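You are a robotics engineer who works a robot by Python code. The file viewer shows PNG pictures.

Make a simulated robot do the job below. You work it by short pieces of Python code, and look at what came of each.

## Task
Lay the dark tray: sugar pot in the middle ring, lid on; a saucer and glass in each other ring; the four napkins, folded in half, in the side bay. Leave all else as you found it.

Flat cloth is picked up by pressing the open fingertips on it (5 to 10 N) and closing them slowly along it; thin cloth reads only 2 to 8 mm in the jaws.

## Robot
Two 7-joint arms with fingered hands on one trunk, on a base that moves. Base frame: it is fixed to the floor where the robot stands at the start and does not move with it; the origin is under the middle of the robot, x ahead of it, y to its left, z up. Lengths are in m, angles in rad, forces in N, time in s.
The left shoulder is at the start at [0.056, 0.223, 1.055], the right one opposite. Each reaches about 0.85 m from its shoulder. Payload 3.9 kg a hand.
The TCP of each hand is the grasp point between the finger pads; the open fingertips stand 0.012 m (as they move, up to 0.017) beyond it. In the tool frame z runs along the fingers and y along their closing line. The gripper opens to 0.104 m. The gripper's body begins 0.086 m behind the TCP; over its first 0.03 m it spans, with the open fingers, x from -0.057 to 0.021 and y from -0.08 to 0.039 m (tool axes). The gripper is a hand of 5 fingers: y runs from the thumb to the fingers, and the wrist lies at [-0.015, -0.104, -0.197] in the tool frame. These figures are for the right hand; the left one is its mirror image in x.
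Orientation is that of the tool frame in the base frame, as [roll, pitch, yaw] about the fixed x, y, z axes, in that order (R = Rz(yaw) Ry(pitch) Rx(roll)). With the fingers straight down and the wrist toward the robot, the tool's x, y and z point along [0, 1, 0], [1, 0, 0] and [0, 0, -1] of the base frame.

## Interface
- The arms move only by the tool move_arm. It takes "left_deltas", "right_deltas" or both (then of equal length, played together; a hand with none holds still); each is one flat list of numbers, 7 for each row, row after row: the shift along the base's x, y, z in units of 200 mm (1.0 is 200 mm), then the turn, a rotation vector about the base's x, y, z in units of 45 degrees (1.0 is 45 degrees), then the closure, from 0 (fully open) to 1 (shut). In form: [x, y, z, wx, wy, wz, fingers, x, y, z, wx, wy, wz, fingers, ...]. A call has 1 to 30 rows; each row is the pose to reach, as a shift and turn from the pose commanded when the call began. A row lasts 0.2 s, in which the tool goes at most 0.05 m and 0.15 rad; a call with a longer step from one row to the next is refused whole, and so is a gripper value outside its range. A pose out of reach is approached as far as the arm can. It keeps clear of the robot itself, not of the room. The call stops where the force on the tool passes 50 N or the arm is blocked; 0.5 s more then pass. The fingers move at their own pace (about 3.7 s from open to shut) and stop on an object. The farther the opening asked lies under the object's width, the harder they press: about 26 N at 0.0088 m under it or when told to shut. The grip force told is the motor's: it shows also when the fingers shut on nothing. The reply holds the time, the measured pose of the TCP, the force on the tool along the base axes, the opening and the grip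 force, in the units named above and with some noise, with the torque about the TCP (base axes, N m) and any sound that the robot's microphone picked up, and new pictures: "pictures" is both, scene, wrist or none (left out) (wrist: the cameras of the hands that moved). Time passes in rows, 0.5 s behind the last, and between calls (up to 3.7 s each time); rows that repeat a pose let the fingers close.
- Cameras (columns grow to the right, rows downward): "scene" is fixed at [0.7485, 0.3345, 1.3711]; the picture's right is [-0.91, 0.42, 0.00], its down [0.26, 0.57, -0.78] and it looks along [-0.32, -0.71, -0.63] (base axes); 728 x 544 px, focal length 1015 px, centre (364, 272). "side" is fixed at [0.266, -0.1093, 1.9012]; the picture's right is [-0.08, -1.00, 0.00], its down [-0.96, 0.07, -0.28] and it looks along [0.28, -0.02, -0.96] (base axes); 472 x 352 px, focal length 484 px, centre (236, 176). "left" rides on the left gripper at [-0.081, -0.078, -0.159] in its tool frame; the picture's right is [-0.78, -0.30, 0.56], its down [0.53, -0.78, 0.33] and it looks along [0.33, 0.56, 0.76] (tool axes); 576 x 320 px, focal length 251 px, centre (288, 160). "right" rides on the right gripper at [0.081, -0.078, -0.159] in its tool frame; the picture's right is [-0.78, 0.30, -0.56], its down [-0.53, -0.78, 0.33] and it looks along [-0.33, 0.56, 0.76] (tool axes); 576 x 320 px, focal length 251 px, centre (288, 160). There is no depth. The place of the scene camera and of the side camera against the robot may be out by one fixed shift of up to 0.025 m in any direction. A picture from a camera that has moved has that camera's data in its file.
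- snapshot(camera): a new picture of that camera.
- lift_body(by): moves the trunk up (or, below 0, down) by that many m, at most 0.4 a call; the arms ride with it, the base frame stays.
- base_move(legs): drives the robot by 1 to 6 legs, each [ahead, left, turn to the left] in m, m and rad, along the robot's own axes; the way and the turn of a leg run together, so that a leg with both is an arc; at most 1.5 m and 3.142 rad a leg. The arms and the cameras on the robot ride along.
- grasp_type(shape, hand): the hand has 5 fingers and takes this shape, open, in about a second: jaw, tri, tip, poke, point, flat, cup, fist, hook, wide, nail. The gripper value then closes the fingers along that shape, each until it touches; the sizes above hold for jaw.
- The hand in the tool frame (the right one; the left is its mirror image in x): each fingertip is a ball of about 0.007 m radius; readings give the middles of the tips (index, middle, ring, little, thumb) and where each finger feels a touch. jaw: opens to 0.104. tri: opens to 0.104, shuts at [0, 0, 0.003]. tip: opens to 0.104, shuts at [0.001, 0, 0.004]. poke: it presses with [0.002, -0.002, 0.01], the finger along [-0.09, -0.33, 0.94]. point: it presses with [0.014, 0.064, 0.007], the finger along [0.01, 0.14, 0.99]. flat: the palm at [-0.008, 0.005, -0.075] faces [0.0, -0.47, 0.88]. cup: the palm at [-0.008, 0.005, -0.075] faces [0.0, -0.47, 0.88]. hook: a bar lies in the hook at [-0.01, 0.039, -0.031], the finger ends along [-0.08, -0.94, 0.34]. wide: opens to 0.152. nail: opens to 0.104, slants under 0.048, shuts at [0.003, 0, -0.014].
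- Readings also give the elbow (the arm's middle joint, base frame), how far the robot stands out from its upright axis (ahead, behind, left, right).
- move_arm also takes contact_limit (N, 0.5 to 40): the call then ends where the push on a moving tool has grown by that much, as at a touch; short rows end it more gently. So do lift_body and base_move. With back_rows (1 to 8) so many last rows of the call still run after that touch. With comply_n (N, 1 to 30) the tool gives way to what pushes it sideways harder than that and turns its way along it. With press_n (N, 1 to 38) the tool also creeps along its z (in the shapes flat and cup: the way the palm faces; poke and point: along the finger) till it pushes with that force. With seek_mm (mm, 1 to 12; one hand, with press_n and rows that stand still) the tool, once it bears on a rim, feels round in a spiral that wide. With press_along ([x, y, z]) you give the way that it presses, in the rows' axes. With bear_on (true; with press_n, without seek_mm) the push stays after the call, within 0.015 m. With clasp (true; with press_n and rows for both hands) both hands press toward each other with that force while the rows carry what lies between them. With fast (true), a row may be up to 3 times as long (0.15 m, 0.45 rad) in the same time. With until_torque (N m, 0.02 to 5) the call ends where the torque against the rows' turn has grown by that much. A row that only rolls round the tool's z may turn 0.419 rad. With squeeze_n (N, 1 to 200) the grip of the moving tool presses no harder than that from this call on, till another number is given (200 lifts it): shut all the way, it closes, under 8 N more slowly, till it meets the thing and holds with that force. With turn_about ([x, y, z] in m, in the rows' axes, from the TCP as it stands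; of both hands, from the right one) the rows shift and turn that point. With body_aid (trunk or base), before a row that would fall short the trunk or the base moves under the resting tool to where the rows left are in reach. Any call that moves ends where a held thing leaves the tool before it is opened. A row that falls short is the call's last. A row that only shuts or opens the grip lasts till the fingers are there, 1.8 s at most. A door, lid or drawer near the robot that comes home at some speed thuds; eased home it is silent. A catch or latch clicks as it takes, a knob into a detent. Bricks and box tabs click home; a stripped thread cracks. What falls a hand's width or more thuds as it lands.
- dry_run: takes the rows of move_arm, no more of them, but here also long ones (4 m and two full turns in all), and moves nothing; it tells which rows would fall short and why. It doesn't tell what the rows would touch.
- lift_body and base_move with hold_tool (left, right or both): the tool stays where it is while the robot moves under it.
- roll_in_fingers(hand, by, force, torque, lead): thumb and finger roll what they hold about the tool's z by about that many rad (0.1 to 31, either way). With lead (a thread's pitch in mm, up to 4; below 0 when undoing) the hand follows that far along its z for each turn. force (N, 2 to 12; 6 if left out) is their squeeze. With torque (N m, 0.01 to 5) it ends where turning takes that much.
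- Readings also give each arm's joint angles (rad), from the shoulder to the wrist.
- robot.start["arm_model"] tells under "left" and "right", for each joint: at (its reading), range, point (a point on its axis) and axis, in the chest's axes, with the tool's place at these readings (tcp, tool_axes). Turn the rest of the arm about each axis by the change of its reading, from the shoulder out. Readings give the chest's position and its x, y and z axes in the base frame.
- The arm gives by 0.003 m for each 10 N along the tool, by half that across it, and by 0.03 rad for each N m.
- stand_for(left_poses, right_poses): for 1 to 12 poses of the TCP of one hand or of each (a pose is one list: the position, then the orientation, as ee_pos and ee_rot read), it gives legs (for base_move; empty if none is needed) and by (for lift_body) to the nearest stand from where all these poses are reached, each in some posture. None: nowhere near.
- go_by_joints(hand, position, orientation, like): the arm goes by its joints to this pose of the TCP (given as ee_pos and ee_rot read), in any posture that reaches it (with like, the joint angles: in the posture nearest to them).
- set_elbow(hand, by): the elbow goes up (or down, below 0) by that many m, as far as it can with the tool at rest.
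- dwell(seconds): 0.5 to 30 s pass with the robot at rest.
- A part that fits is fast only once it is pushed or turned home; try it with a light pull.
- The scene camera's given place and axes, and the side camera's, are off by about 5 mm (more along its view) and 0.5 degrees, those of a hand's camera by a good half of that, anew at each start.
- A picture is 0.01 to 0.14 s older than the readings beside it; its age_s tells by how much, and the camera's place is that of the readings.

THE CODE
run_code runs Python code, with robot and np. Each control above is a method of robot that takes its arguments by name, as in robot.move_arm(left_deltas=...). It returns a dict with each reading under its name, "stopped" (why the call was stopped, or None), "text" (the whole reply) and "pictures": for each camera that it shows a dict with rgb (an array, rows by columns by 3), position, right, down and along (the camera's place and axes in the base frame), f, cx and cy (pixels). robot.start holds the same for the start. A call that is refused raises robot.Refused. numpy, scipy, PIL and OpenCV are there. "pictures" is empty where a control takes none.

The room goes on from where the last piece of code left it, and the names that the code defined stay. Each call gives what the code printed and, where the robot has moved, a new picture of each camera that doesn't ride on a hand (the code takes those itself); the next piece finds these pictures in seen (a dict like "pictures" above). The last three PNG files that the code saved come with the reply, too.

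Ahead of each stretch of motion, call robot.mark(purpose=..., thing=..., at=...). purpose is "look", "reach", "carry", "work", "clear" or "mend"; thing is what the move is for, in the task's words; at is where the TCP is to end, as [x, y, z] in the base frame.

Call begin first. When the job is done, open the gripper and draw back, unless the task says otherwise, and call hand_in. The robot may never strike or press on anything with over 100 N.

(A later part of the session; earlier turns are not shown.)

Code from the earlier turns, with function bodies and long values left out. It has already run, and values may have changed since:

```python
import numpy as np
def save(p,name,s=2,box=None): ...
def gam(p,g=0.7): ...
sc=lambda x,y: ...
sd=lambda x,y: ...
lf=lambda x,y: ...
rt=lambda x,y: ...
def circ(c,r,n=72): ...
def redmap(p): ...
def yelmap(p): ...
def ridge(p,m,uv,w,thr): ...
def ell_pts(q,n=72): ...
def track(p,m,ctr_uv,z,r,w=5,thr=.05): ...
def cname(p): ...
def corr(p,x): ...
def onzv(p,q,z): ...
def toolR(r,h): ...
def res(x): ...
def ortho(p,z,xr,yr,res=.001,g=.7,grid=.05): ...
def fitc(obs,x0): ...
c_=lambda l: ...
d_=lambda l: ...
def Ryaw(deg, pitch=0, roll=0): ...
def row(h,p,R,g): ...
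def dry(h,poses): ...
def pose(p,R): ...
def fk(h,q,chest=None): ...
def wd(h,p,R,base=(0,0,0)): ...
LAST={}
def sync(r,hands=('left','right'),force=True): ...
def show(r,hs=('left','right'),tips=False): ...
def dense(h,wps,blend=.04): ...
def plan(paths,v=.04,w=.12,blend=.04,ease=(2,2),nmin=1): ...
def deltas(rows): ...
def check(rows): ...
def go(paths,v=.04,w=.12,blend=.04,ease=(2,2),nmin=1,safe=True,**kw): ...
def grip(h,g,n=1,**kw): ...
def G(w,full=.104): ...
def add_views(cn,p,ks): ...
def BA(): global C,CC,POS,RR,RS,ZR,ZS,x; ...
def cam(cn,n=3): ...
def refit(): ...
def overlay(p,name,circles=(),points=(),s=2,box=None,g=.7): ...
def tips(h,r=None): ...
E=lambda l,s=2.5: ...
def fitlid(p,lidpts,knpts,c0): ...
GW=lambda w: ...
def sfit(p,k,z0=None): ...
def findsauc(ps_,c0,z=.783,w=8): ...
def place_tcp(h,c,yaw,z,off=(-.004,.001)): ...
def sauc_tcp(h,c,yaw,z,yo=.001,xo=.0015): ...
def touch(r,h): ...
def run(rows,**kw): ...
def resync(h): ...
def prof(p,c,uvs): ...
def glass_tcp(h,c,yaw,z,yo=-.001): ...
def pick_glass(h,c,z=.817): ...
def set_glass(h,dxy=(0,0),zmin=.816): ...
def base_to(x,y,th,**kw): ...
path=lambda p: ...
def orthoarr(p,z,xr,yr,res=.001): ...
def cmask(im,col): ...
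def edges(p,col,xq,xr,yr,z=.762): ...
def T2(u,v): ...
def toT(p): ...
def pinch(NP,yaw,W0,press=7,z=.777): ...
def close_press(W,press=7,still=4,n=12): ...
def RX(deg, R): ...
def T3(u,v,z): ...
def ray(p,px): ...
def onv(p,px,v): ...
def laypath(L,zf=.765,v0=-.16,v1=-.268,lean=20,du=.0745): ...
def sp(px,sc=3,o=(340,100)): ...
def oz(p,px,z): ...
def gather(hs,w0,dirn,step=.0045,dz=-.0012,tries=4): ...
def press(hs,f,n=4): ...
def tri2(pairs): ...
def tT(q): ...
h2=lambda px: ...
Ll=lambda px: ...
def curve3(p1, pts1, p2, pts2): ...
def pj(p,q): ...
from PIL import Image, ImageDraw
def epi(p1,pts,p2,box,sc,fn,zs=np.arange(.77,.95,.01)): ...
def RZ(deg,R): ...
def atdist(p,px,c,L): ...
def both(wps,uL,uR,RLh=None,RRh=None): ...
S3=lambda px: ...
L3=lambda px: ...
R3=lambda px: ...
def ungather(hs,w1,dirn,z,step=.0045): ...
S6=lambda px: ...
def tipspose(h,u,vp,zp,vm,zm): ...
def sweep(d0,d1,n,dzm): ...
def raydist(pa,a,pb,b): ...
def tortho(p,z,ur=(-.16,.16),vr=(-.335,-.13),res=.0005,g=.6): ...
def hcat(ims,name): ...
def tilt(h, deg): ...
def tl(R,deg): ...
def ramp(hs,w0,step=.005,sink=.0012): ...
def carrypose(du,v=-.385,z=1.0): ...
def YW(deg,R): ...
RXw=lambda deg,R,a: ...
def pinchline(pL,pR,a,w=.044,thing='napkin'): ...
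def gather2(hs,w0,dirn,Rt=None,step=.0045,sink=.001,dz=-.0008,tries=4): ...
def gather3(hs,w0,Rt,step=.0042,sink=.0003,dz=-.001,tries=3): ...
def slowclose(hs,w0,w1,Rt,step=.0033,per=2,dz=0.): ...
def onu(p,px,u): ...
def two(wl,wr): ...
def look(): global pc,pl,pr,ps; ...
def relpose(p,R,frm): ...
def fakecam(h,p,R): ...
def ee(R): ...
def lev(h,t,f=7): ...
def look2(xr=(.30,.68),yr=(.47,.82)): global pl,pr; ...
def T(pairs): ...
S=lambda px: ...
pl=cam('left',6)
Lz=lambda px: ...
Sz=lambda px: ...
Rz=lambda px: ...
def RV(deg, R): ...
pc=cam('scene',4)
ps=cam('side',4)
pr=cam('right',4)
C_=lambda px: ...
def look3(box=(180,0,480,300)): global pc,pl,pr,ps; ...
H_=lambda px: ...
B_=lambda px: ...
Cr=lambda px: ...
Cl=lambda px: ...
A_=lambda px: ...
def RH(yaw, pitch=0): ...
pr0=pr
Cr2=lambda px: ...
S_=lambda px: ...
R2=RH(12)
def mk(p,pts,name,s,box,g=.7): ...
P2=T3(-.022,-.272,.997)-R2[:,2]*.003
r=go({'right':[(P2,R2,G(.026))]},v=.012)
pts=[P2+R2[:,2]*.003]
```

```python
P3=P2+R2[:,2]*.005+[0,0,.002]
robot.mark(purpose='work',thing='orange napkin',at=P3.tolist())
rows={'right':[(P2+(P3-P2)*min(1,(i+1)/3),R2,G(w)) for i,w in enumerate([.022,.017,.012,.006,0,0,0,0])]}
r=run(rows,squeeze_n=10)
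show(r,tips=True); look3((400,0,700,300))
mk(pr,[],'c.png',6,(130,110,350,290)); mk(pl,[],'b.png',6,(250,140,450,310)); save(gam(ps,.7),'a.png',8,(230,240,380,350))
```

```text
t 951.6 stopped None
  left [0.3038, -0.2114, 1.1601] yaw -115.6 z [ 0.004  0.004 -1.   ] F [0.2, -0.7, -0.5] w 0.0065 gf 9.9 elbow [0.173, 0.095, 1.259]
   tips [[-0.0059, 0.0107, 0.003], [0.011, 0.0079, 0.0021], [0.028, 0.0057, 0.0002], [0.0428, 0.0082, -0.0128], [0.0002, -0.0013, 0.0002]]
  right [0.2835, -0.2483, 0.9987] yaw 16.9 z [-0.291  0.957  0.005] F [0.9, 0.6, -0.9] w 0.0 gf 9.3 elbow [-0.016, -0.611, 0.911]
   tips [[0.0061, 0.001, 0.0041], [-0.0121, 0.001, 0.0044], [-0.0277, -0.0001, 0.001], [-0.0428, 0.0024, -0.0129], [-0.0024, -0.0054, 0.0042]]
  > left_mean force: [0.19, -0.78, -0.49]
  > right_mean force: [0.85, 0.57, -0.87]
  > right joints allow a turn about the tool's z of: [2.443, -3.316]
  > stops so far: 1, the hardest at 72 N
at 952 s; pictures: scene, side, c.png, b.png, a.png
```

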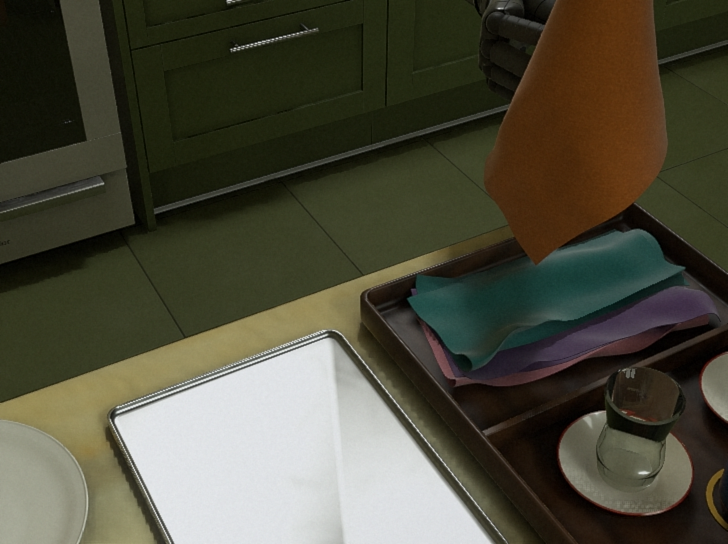

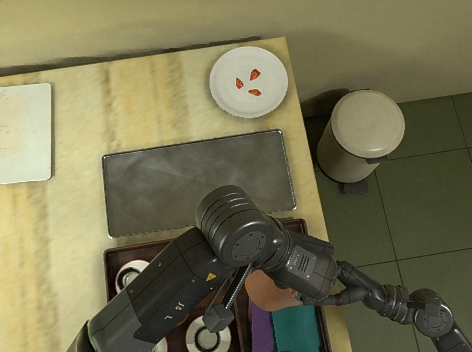

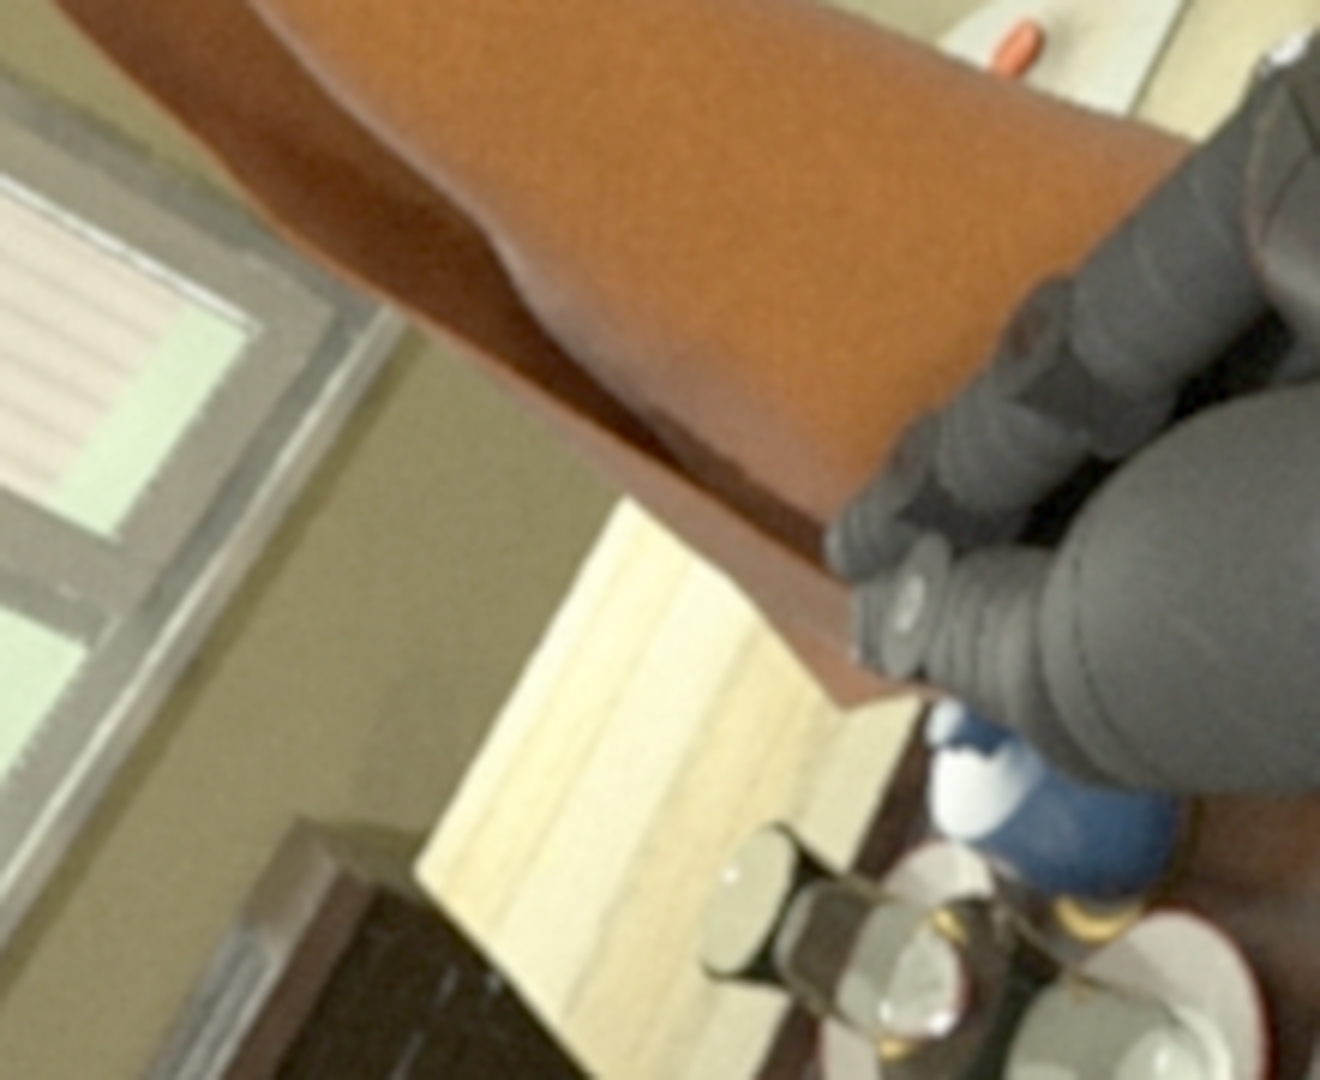

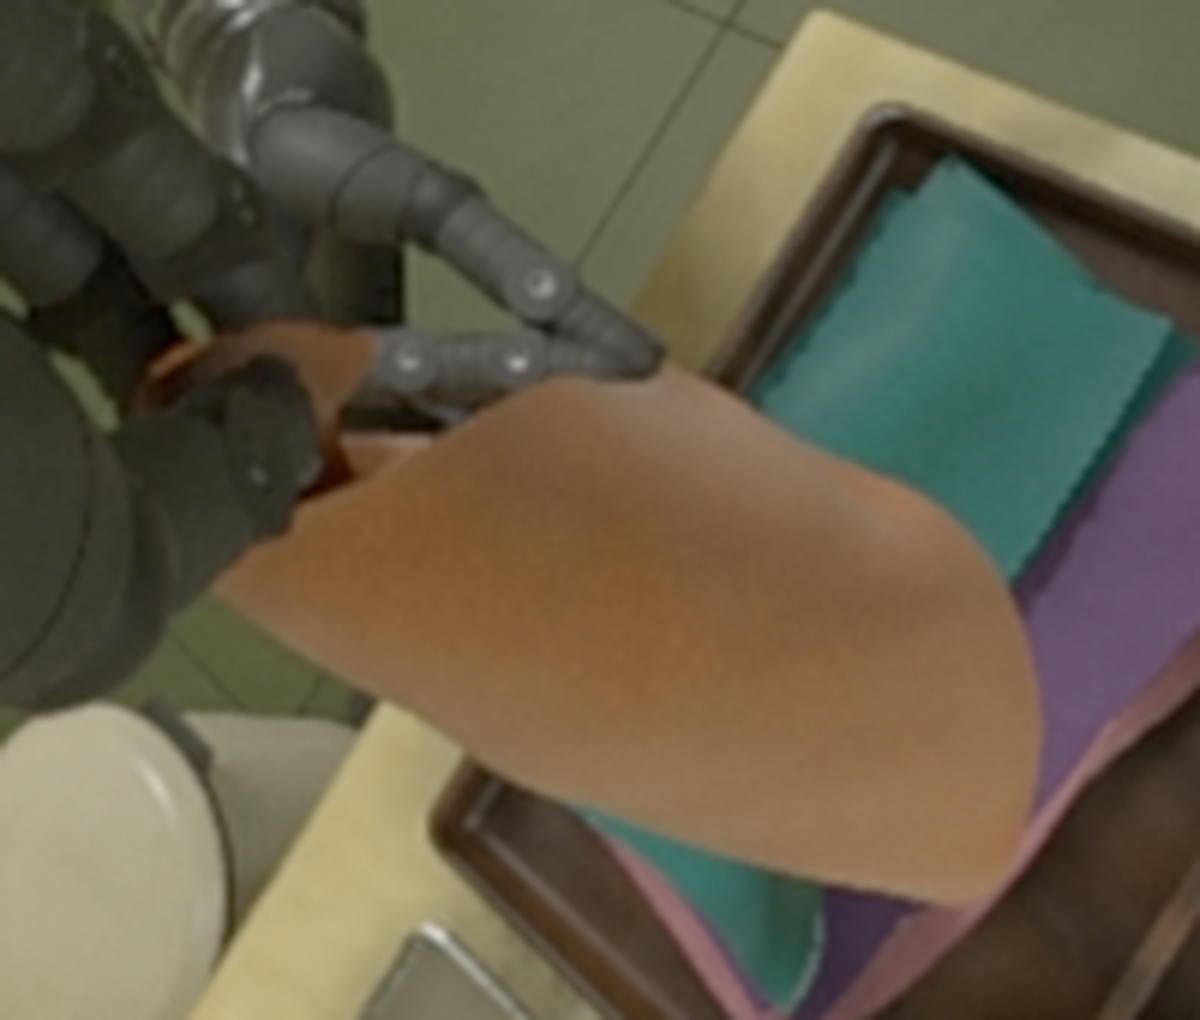

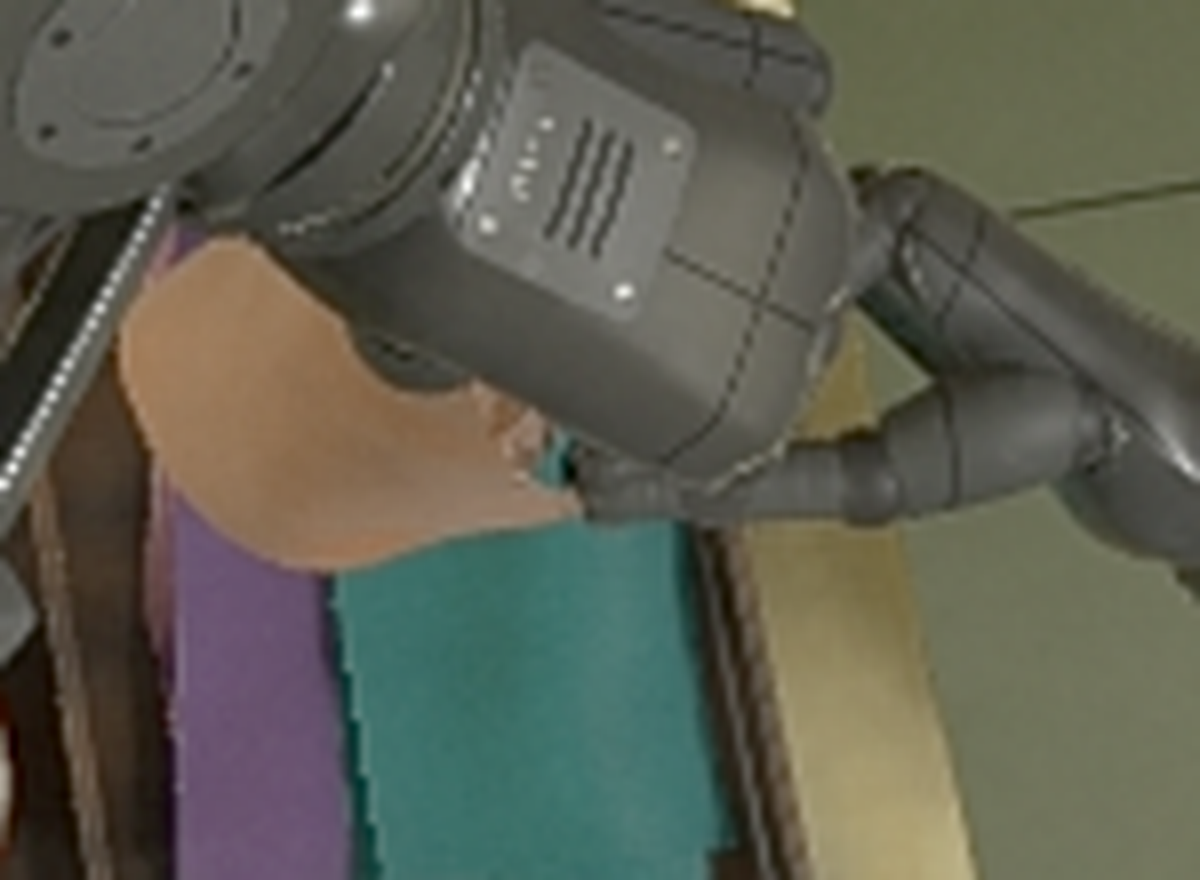

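```python
pr=cam('right',5); pl=cam('left',5); ps=cam('side',5)
mk(pr,[],'c.png',14,(240,170,330,250),.6); mk(pl,[],'b.png',14,(305,170,395,240),.6); save(gam(ps,.7),'a.png',20,(280,275,340,320))
```

```text
at 952 s; pictures: c.png, b.png, a.png
```

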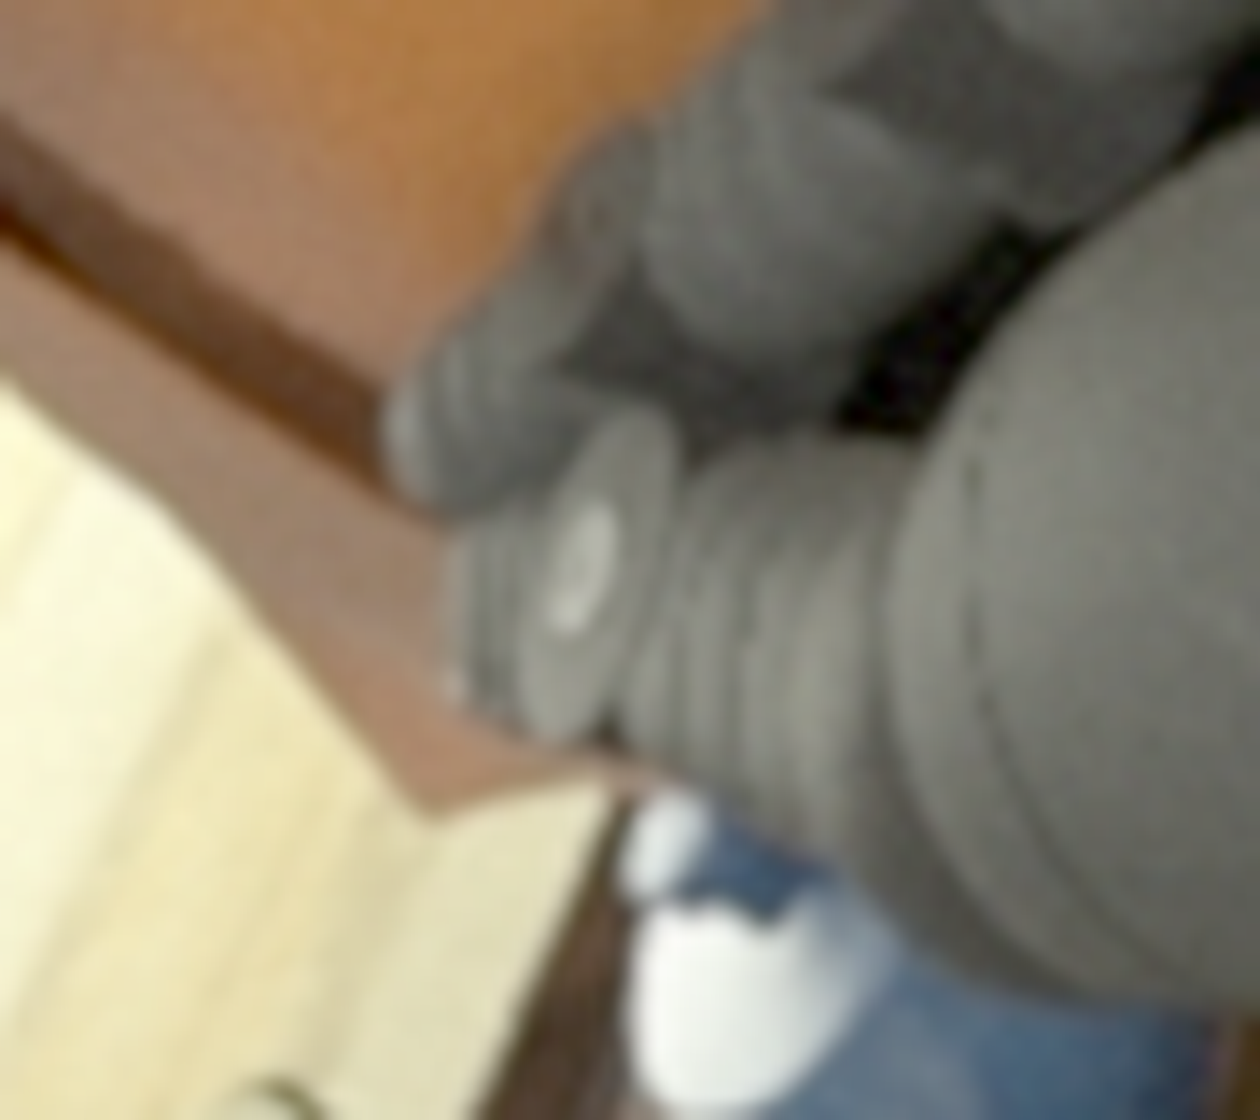

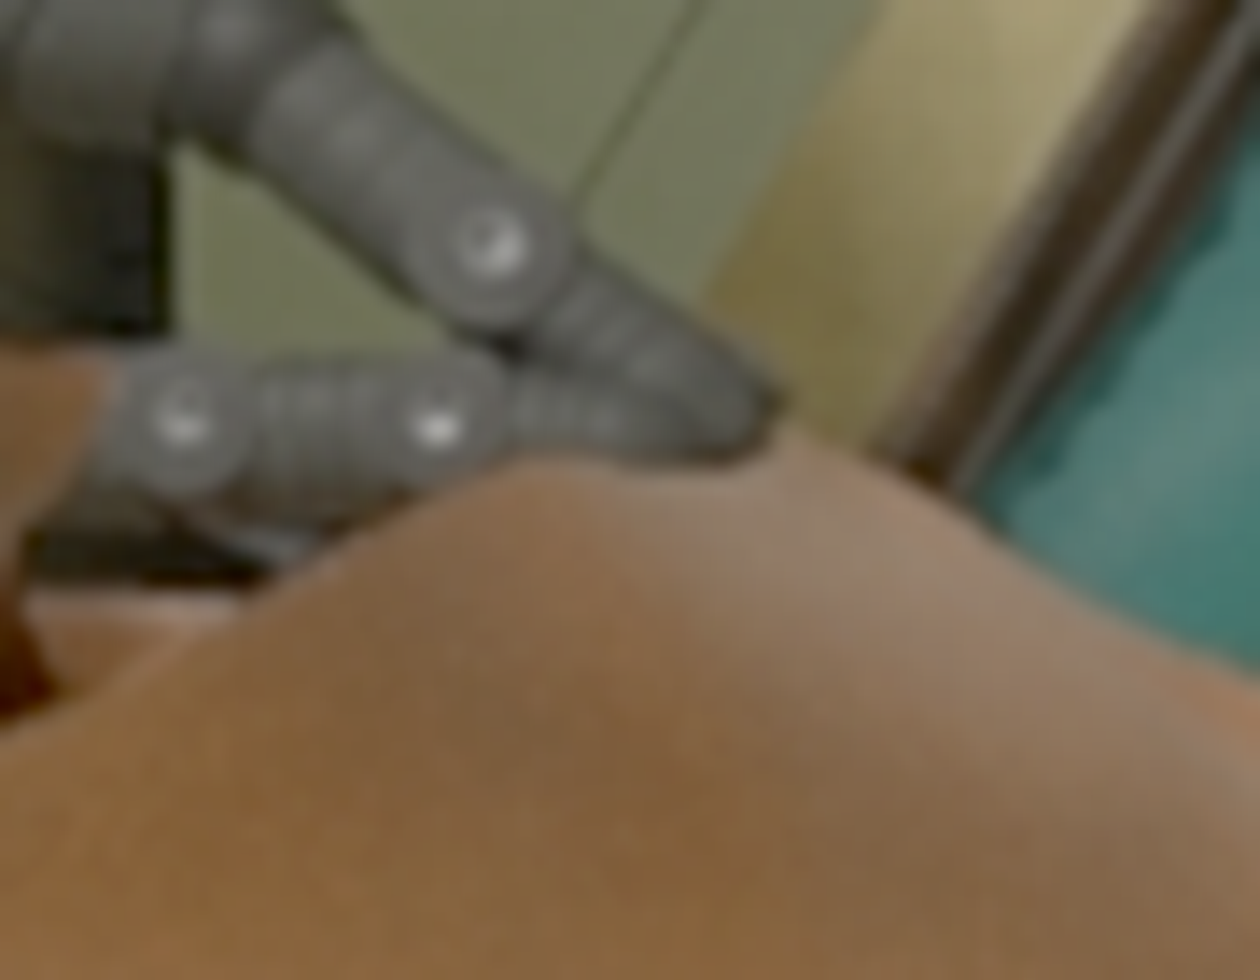

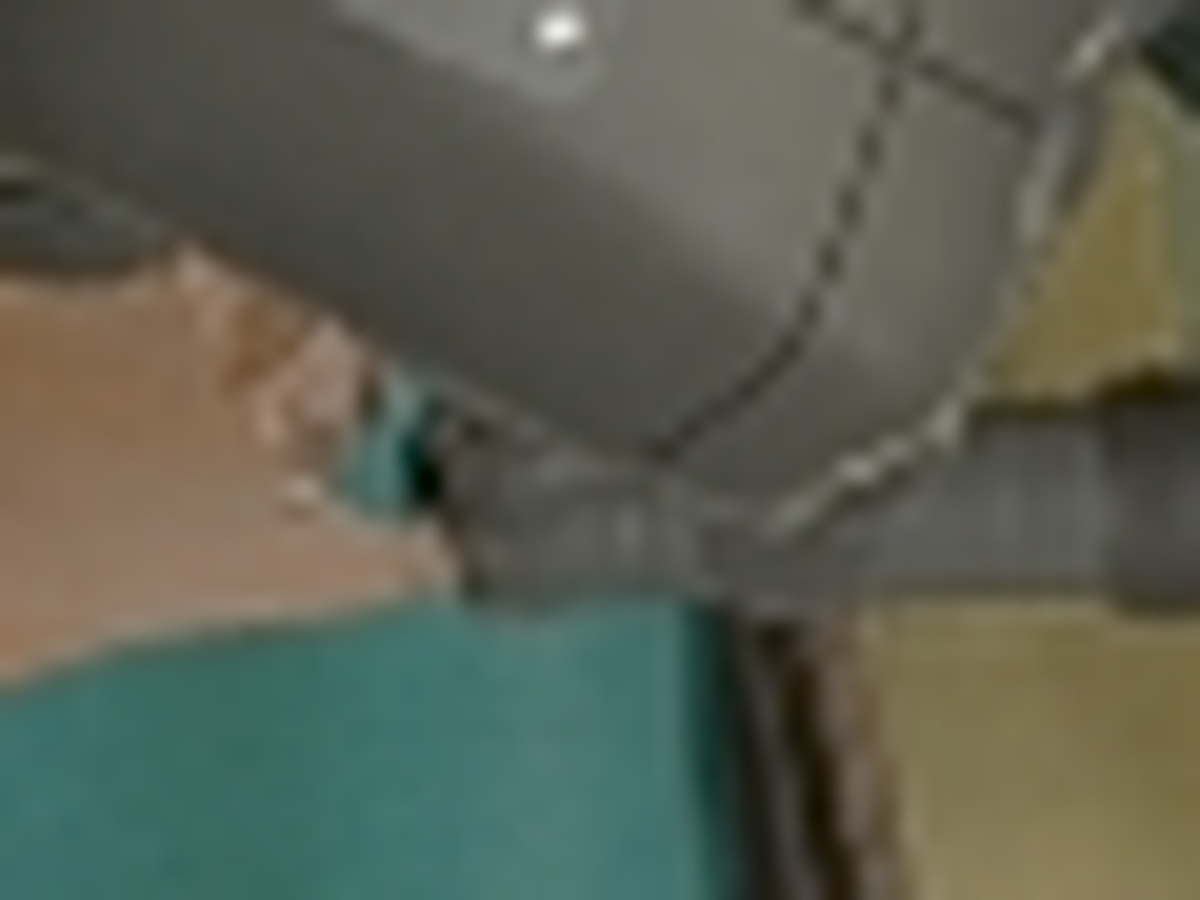

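```python
cur=np.array(LAST['r']['right_ee_pos'])
def sh(p,d): q=dict(p); q['position']=np.array(p['position'])+d; return q
v2=sh(pr,np.array([.2948,-.295,.9958])-cur); v3=sh(pr,np.array([.2851,-.2524,.9963])-cur)
o1=(pr0,Cr2((775,508))); o2=(v2,sp((888,610),6,(130,110))); o3=(v3,sp((1030,612),6,(130,110)))
print(T([o1,o2]),T([o1,o3]),T([o2,o3]))
print('hem',T([(pr0,Cr2((620,778))),(v2,sp((743,712),6,(130,110)))]))
for v in (-.29,-.28,-.27,-.26,-.25): print(onv(*o1,v),onv(*o2,v),onv(*o3,v))
for z in (.99,.98,.97,.96): print('side tip now',tT(oz(ps,sp((470,595),20,(280,275)),z)),'left',tT(oz(pl,sp((780,425),14,(305,170)),z)))
print('tcp',tT(cur), 'thumb tip by side',tT(oz(ps,sp((475,560),20,(280,275)),1.0)),'by left',tT(oz(pl,sp((785,400),14,(305,170)),1.0)))
```

```text
(array([-0.014, -0.273,  0.979]), array([0.0002, 0.0002])) (array([-0.02 , -0.281,  0.982]), array([0.002, 0.002])) (array([-0.01 , -0.246,  0.966]), array([0.0023, 0.0023]))
hem (array([-0.031, -0.202,  0.966]), array([0.0004, 0.0004]))
[-0.0222 -0.29    0.9832] [-0.017  -0.29    0.9864] [-0.0235 -0.29    0.9891]
[-0.0173 -0.28    0.9809] [-0.0149 -0.28    0.982 ] [-0.021  -0.28    0.9836]
[-0.0123 -0.27    0.9785] [-0.0129 -0.27    0.9776] [-0.0184 -0.27    0.9781]
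[-0.0074 -0.26    0.9761] [-0.0109 -0.26    0.9732] [-0.0158 -0.26    0.9726]
[-0.0024 -0.25    0.9738] [-0.0089 -0.25    0.9688] [-0.0133 -0.25    0.9671]
side tip now [-0.0336 -0.26    0.99  ] left [-0.0335 -0.2616  0.99  ]
side tip now [-0.0337 -0.2614  0.98  ] left [-0.0335 -0.2656  0.98  ]
side tip now [-0.0337 -0.2628  0.97  ] left [-0.0336 -0.2696  0.97  ]
side tip now [-0.0338 -0.2641  0.96  ] left [-0.0336 -0.2735  0.96  ]
tcp [-0.0232 -0.2701  0.9987] thumb tip by side [-0.0306 -0.2597  1.    ] by left [-0.0357 -0.2585  1.    ]
at 952 s; pictures: none, as the robot has not moved
```

```python
P4=T3(-.027,-.246,.988)
robot.mark(purpose='mend',thing='orange napkin',at=P4.tolist())
r=go({'right':[(P3+[0,0,-.004],R2,G(.024)),(P4,R2,G(.024))]},v=.01,blend=.004)
show(r,['right'],tips=True); look3((400,0,700,300))
pts=[P4+R2[:,2]*.003]
mk(pr,pts,'c.png',8,(190,130,350,270)); mk(pl,pts,'b.png',8,(280,160,430,280)); save(gam(ps,.7),'a.png',12,(250,260,350,335))
```

```text
t 955.6 stopped None
  right [0.2776, -0.2242, 0.9876] yaw 16.9 z [-0.292  0.957  0.005] F [1.0, 0.4, -0.8] w 0.0243 gf 0.0 elbow [-0.01, -0.608, 0.906]
   tips [[0.0059, 0.0193, 0.004], [-0.0106, 0.019, 0.0031], [-0.0281, 0.019, 0.0004], [-0.0423, 0.0211, -0.0119], [0.0004, -0.0197, 0.0026]]
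  > right joints allow a turn about the tool's z of: [2.793, -3.491]
  > stops so far: 1, the hardest at 72 N
at 956 s; pictures: scene, side, c.png, b.png, a.png
```

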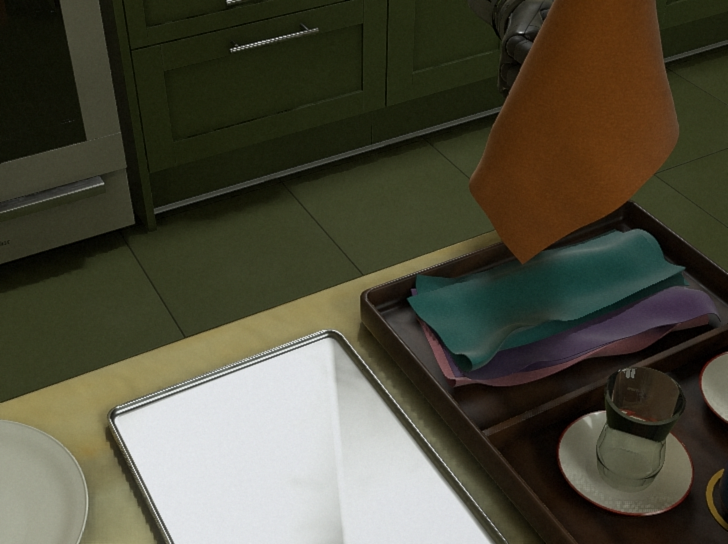

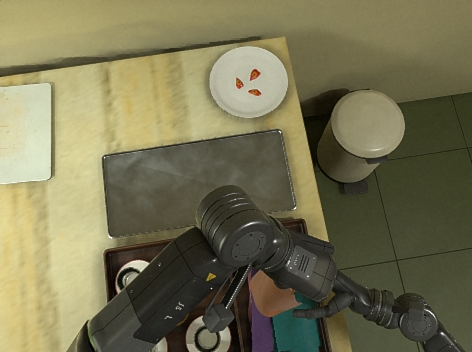

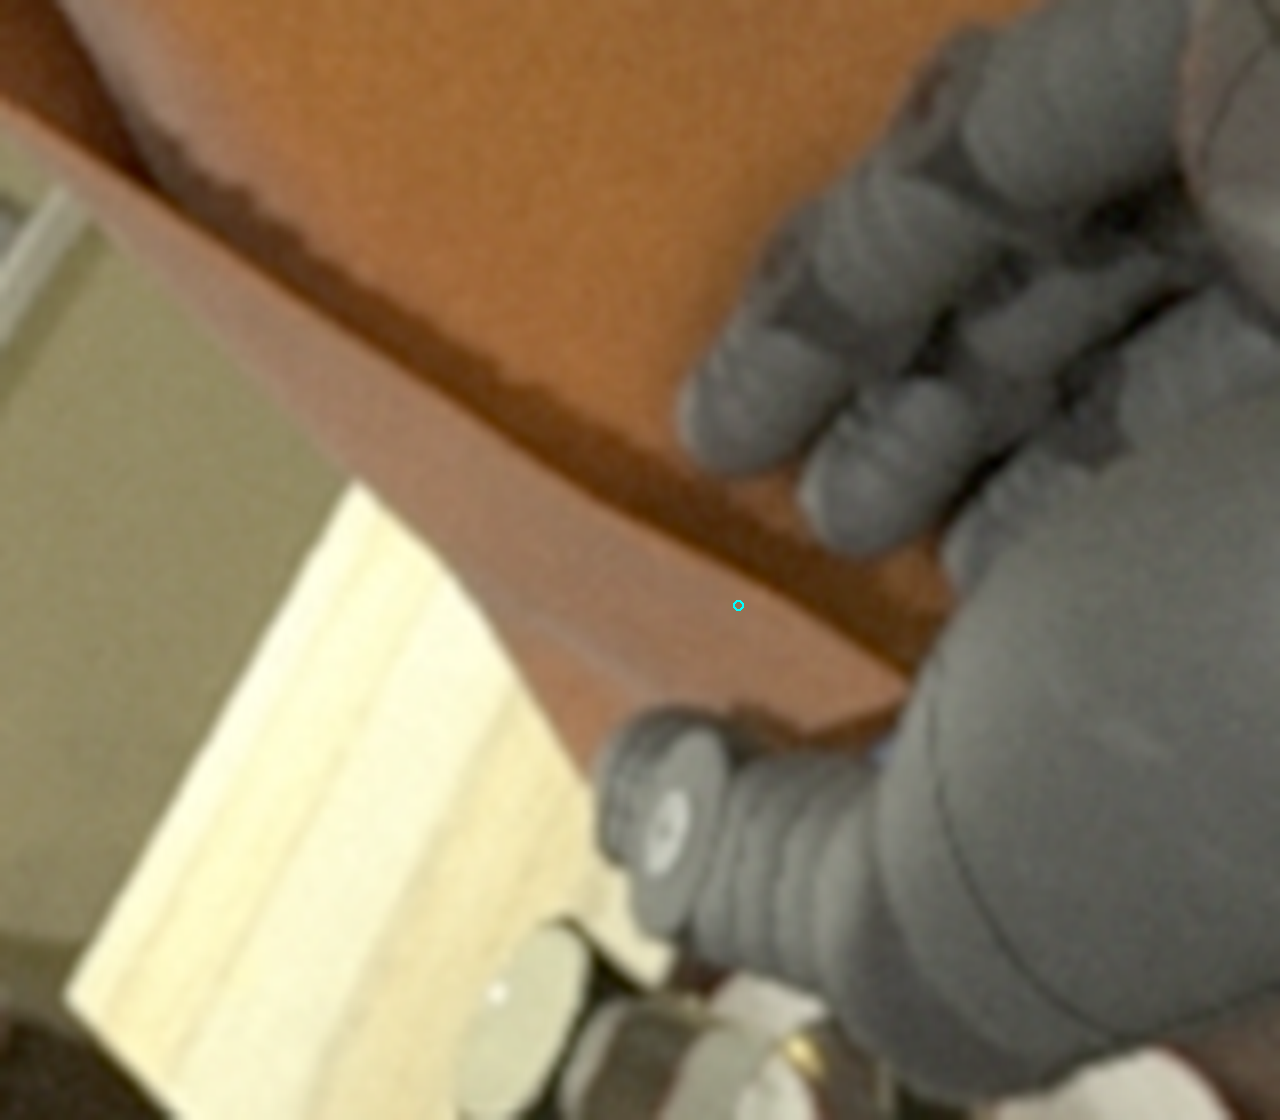

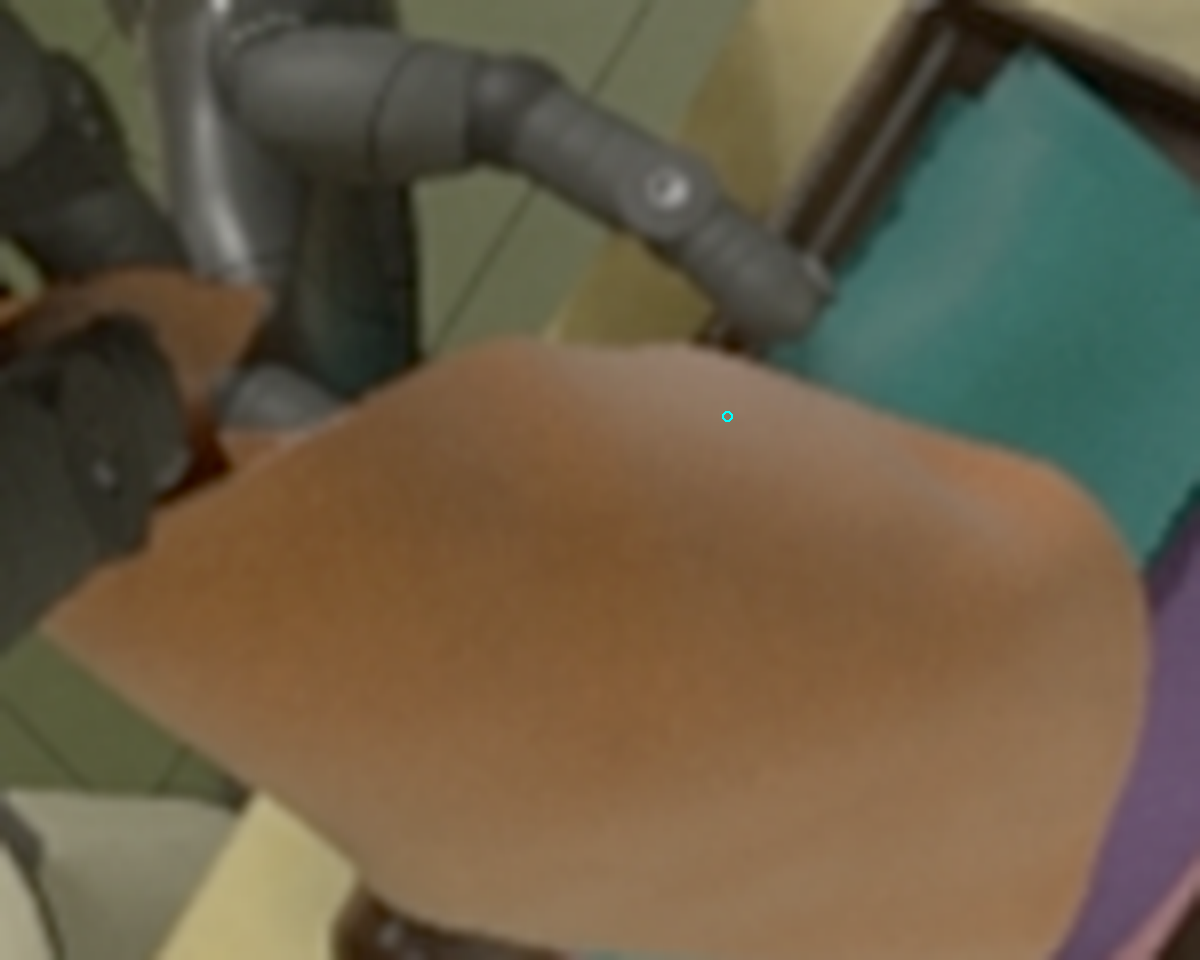

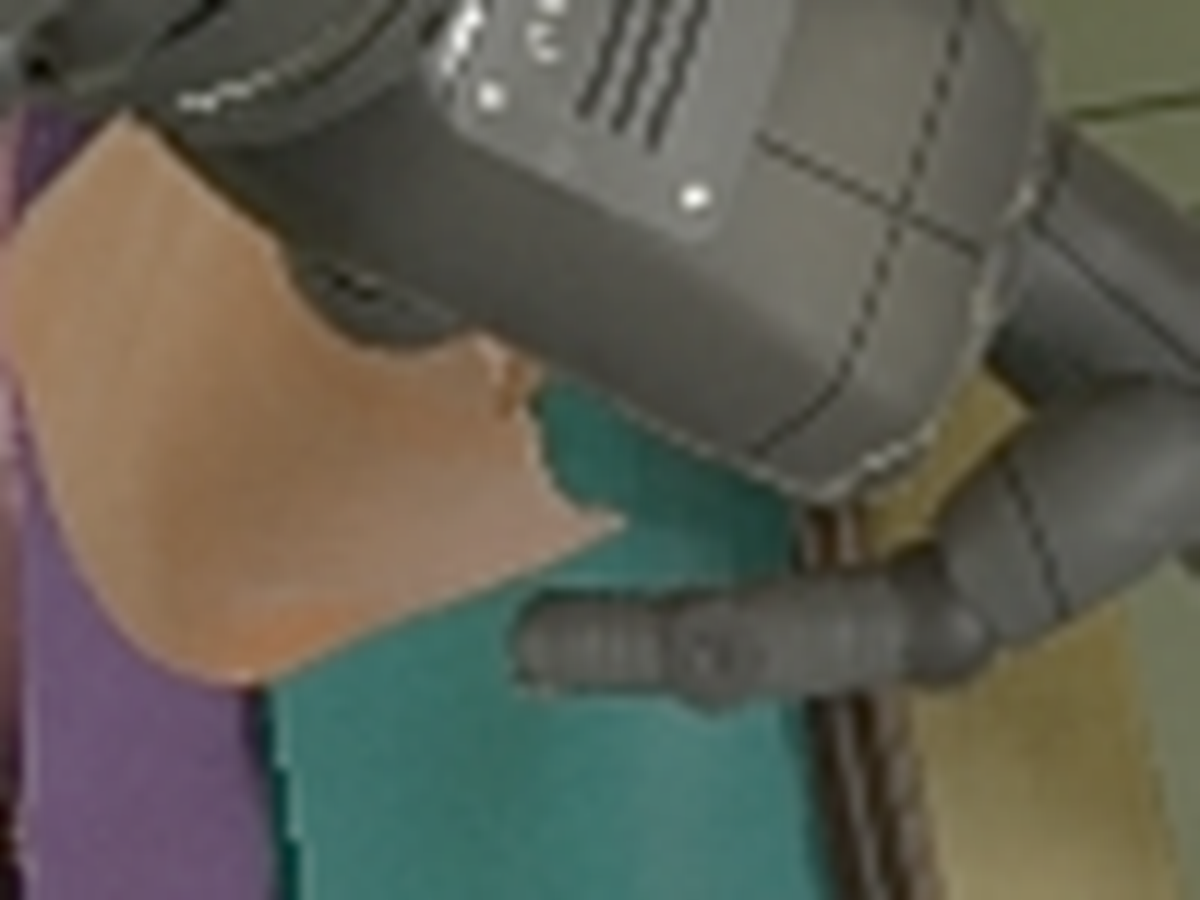

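```python
q,e=tri2([(pr,sp((912,686),8,(190,130))),(ps,sp((630,518),12,(250,260)))])
cur=np.array(LAST['r']['right_ee_pos']); print(tT(q),e,'tool',(R2.T@(q-cur)).round(4))
q2,e=tri2([(pr,sp((912,686),8,(190,130))),(pl,sp((690,347),8,(280,160)))]); print(tT(q2),e,'tool',(R2.T@(q2-cur)).round(4))
# thumb end by side, as a check of that camera
th=cur+R2@np.array([0,-.0197,.0096]); print('thumb end',tT(th),tT(oz(ps,sp((508,640),12,(250,260)),th[2])))
for px in ((740,570),(600,497),(400,365)):
    o,d=ray(pr,sp(px,8,(190,130))); o=R2.T@(o-cur); d=R2.T@d
    print(px,[(o+d*(y-o[1])/d[1]).round(4).tolist() for y in (-.004,0,.004,.008)])
```

```text
[-0.0303 -0.2606  0.9769] [0.0004 0.0004] tool [-0.0107 -0.0062 -0.0141]
[-0.0318 -0.259   0.976 ] [0.0022 0.0022] tool [-0.0116 -0.0073 -0.0121]
thumb end [-0.0484 -0.2403  0.9876] [-0.0452 -0.2375  0.9876]
(740, 570) [[0.0086, -0.004, -0.0123], [0.0047, 0.0, -0.0041], [0.0008, 0.004, 0.004], [-0.003, 0.008, 0.0122]]
(600, 497) [[0.0227, -0.004, -0.0102], [0.0196, 0.0, -0.0019], [0.0165, 0.004, 0.0064], [0.0134, 0.008, 0.0146]]
(400, 365) [[0.0442, -0.004, -0.0118], [0.0423, -0.0, -0.0036], [0.0404, 0.004, 0.0045], [0.0384, 0.008, 0.0127]]
at 956 s; pictures: none, as the robot has not moved
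```

```python
P5=P4+R2@np.array([.002,-.003,.005])
rows={'right':[(P4+(P5-P4)*min(1,(i+1)/2),R2,G(w)) for i,w in enumerate([.021,.016,.011,.005,0,0,0,0])]}
r=run(rows,squeeze_n=10)
show(r,tips=True); look3((400,0,700,300))
mk(pr,[],'c.png',8,(190,130,350,270)); mk(pl,[],'b.png',8,(280,160,430,280)); save(gam(ps,.7),'a.png',12,(250,260,350,335))
```

```text
t 960.0 stopped None
  left [0.3038, -0.2114, 1.1601] yaw -115.6 z [ 0.004  0.004 -1.   ] F [0.1, -0.7, -0.7] w 0.0065 gf 10.3 elbow [0.173, 0.095, 1.259]
   tips [[-0.0059, 0.0107, 0.003], [0.011, 0.0079, 0.0021], [0.028, 0.0057, 0.0002], [0.0428, 0.0082, -0.0128], [0.0002, -0.0013, 0.0002]]
  right [0.2727, -0.2205, 0.9897] yaw 16.9 z [-0.291  0.957  0.006] F [1.1, 0.7, -0.8] w 0.0 gf 9.9 elbow [-0.012, -0.609, 0.909]
   tips [[0.0063, 0.0075, 0.0034], [-0.0102, 0.0034, 0.0037], [-0.0284, -0.0003, 0.0009], [-0.0429, 0.0015, -0.0133], [0.0002, -0.0054, 0.0023]]
  > left_mean force: [0.13, -0.67, -0.56]
  > right_mean force: [1.07, 0.68, -0.99]
  > right joints allow a turn about the tool's z of: [2.793, -3.491]
  > stops so far: 1, the hardest at 72 N
at 961 s; pictures: scene, side, c.png, b.png, a.png
```

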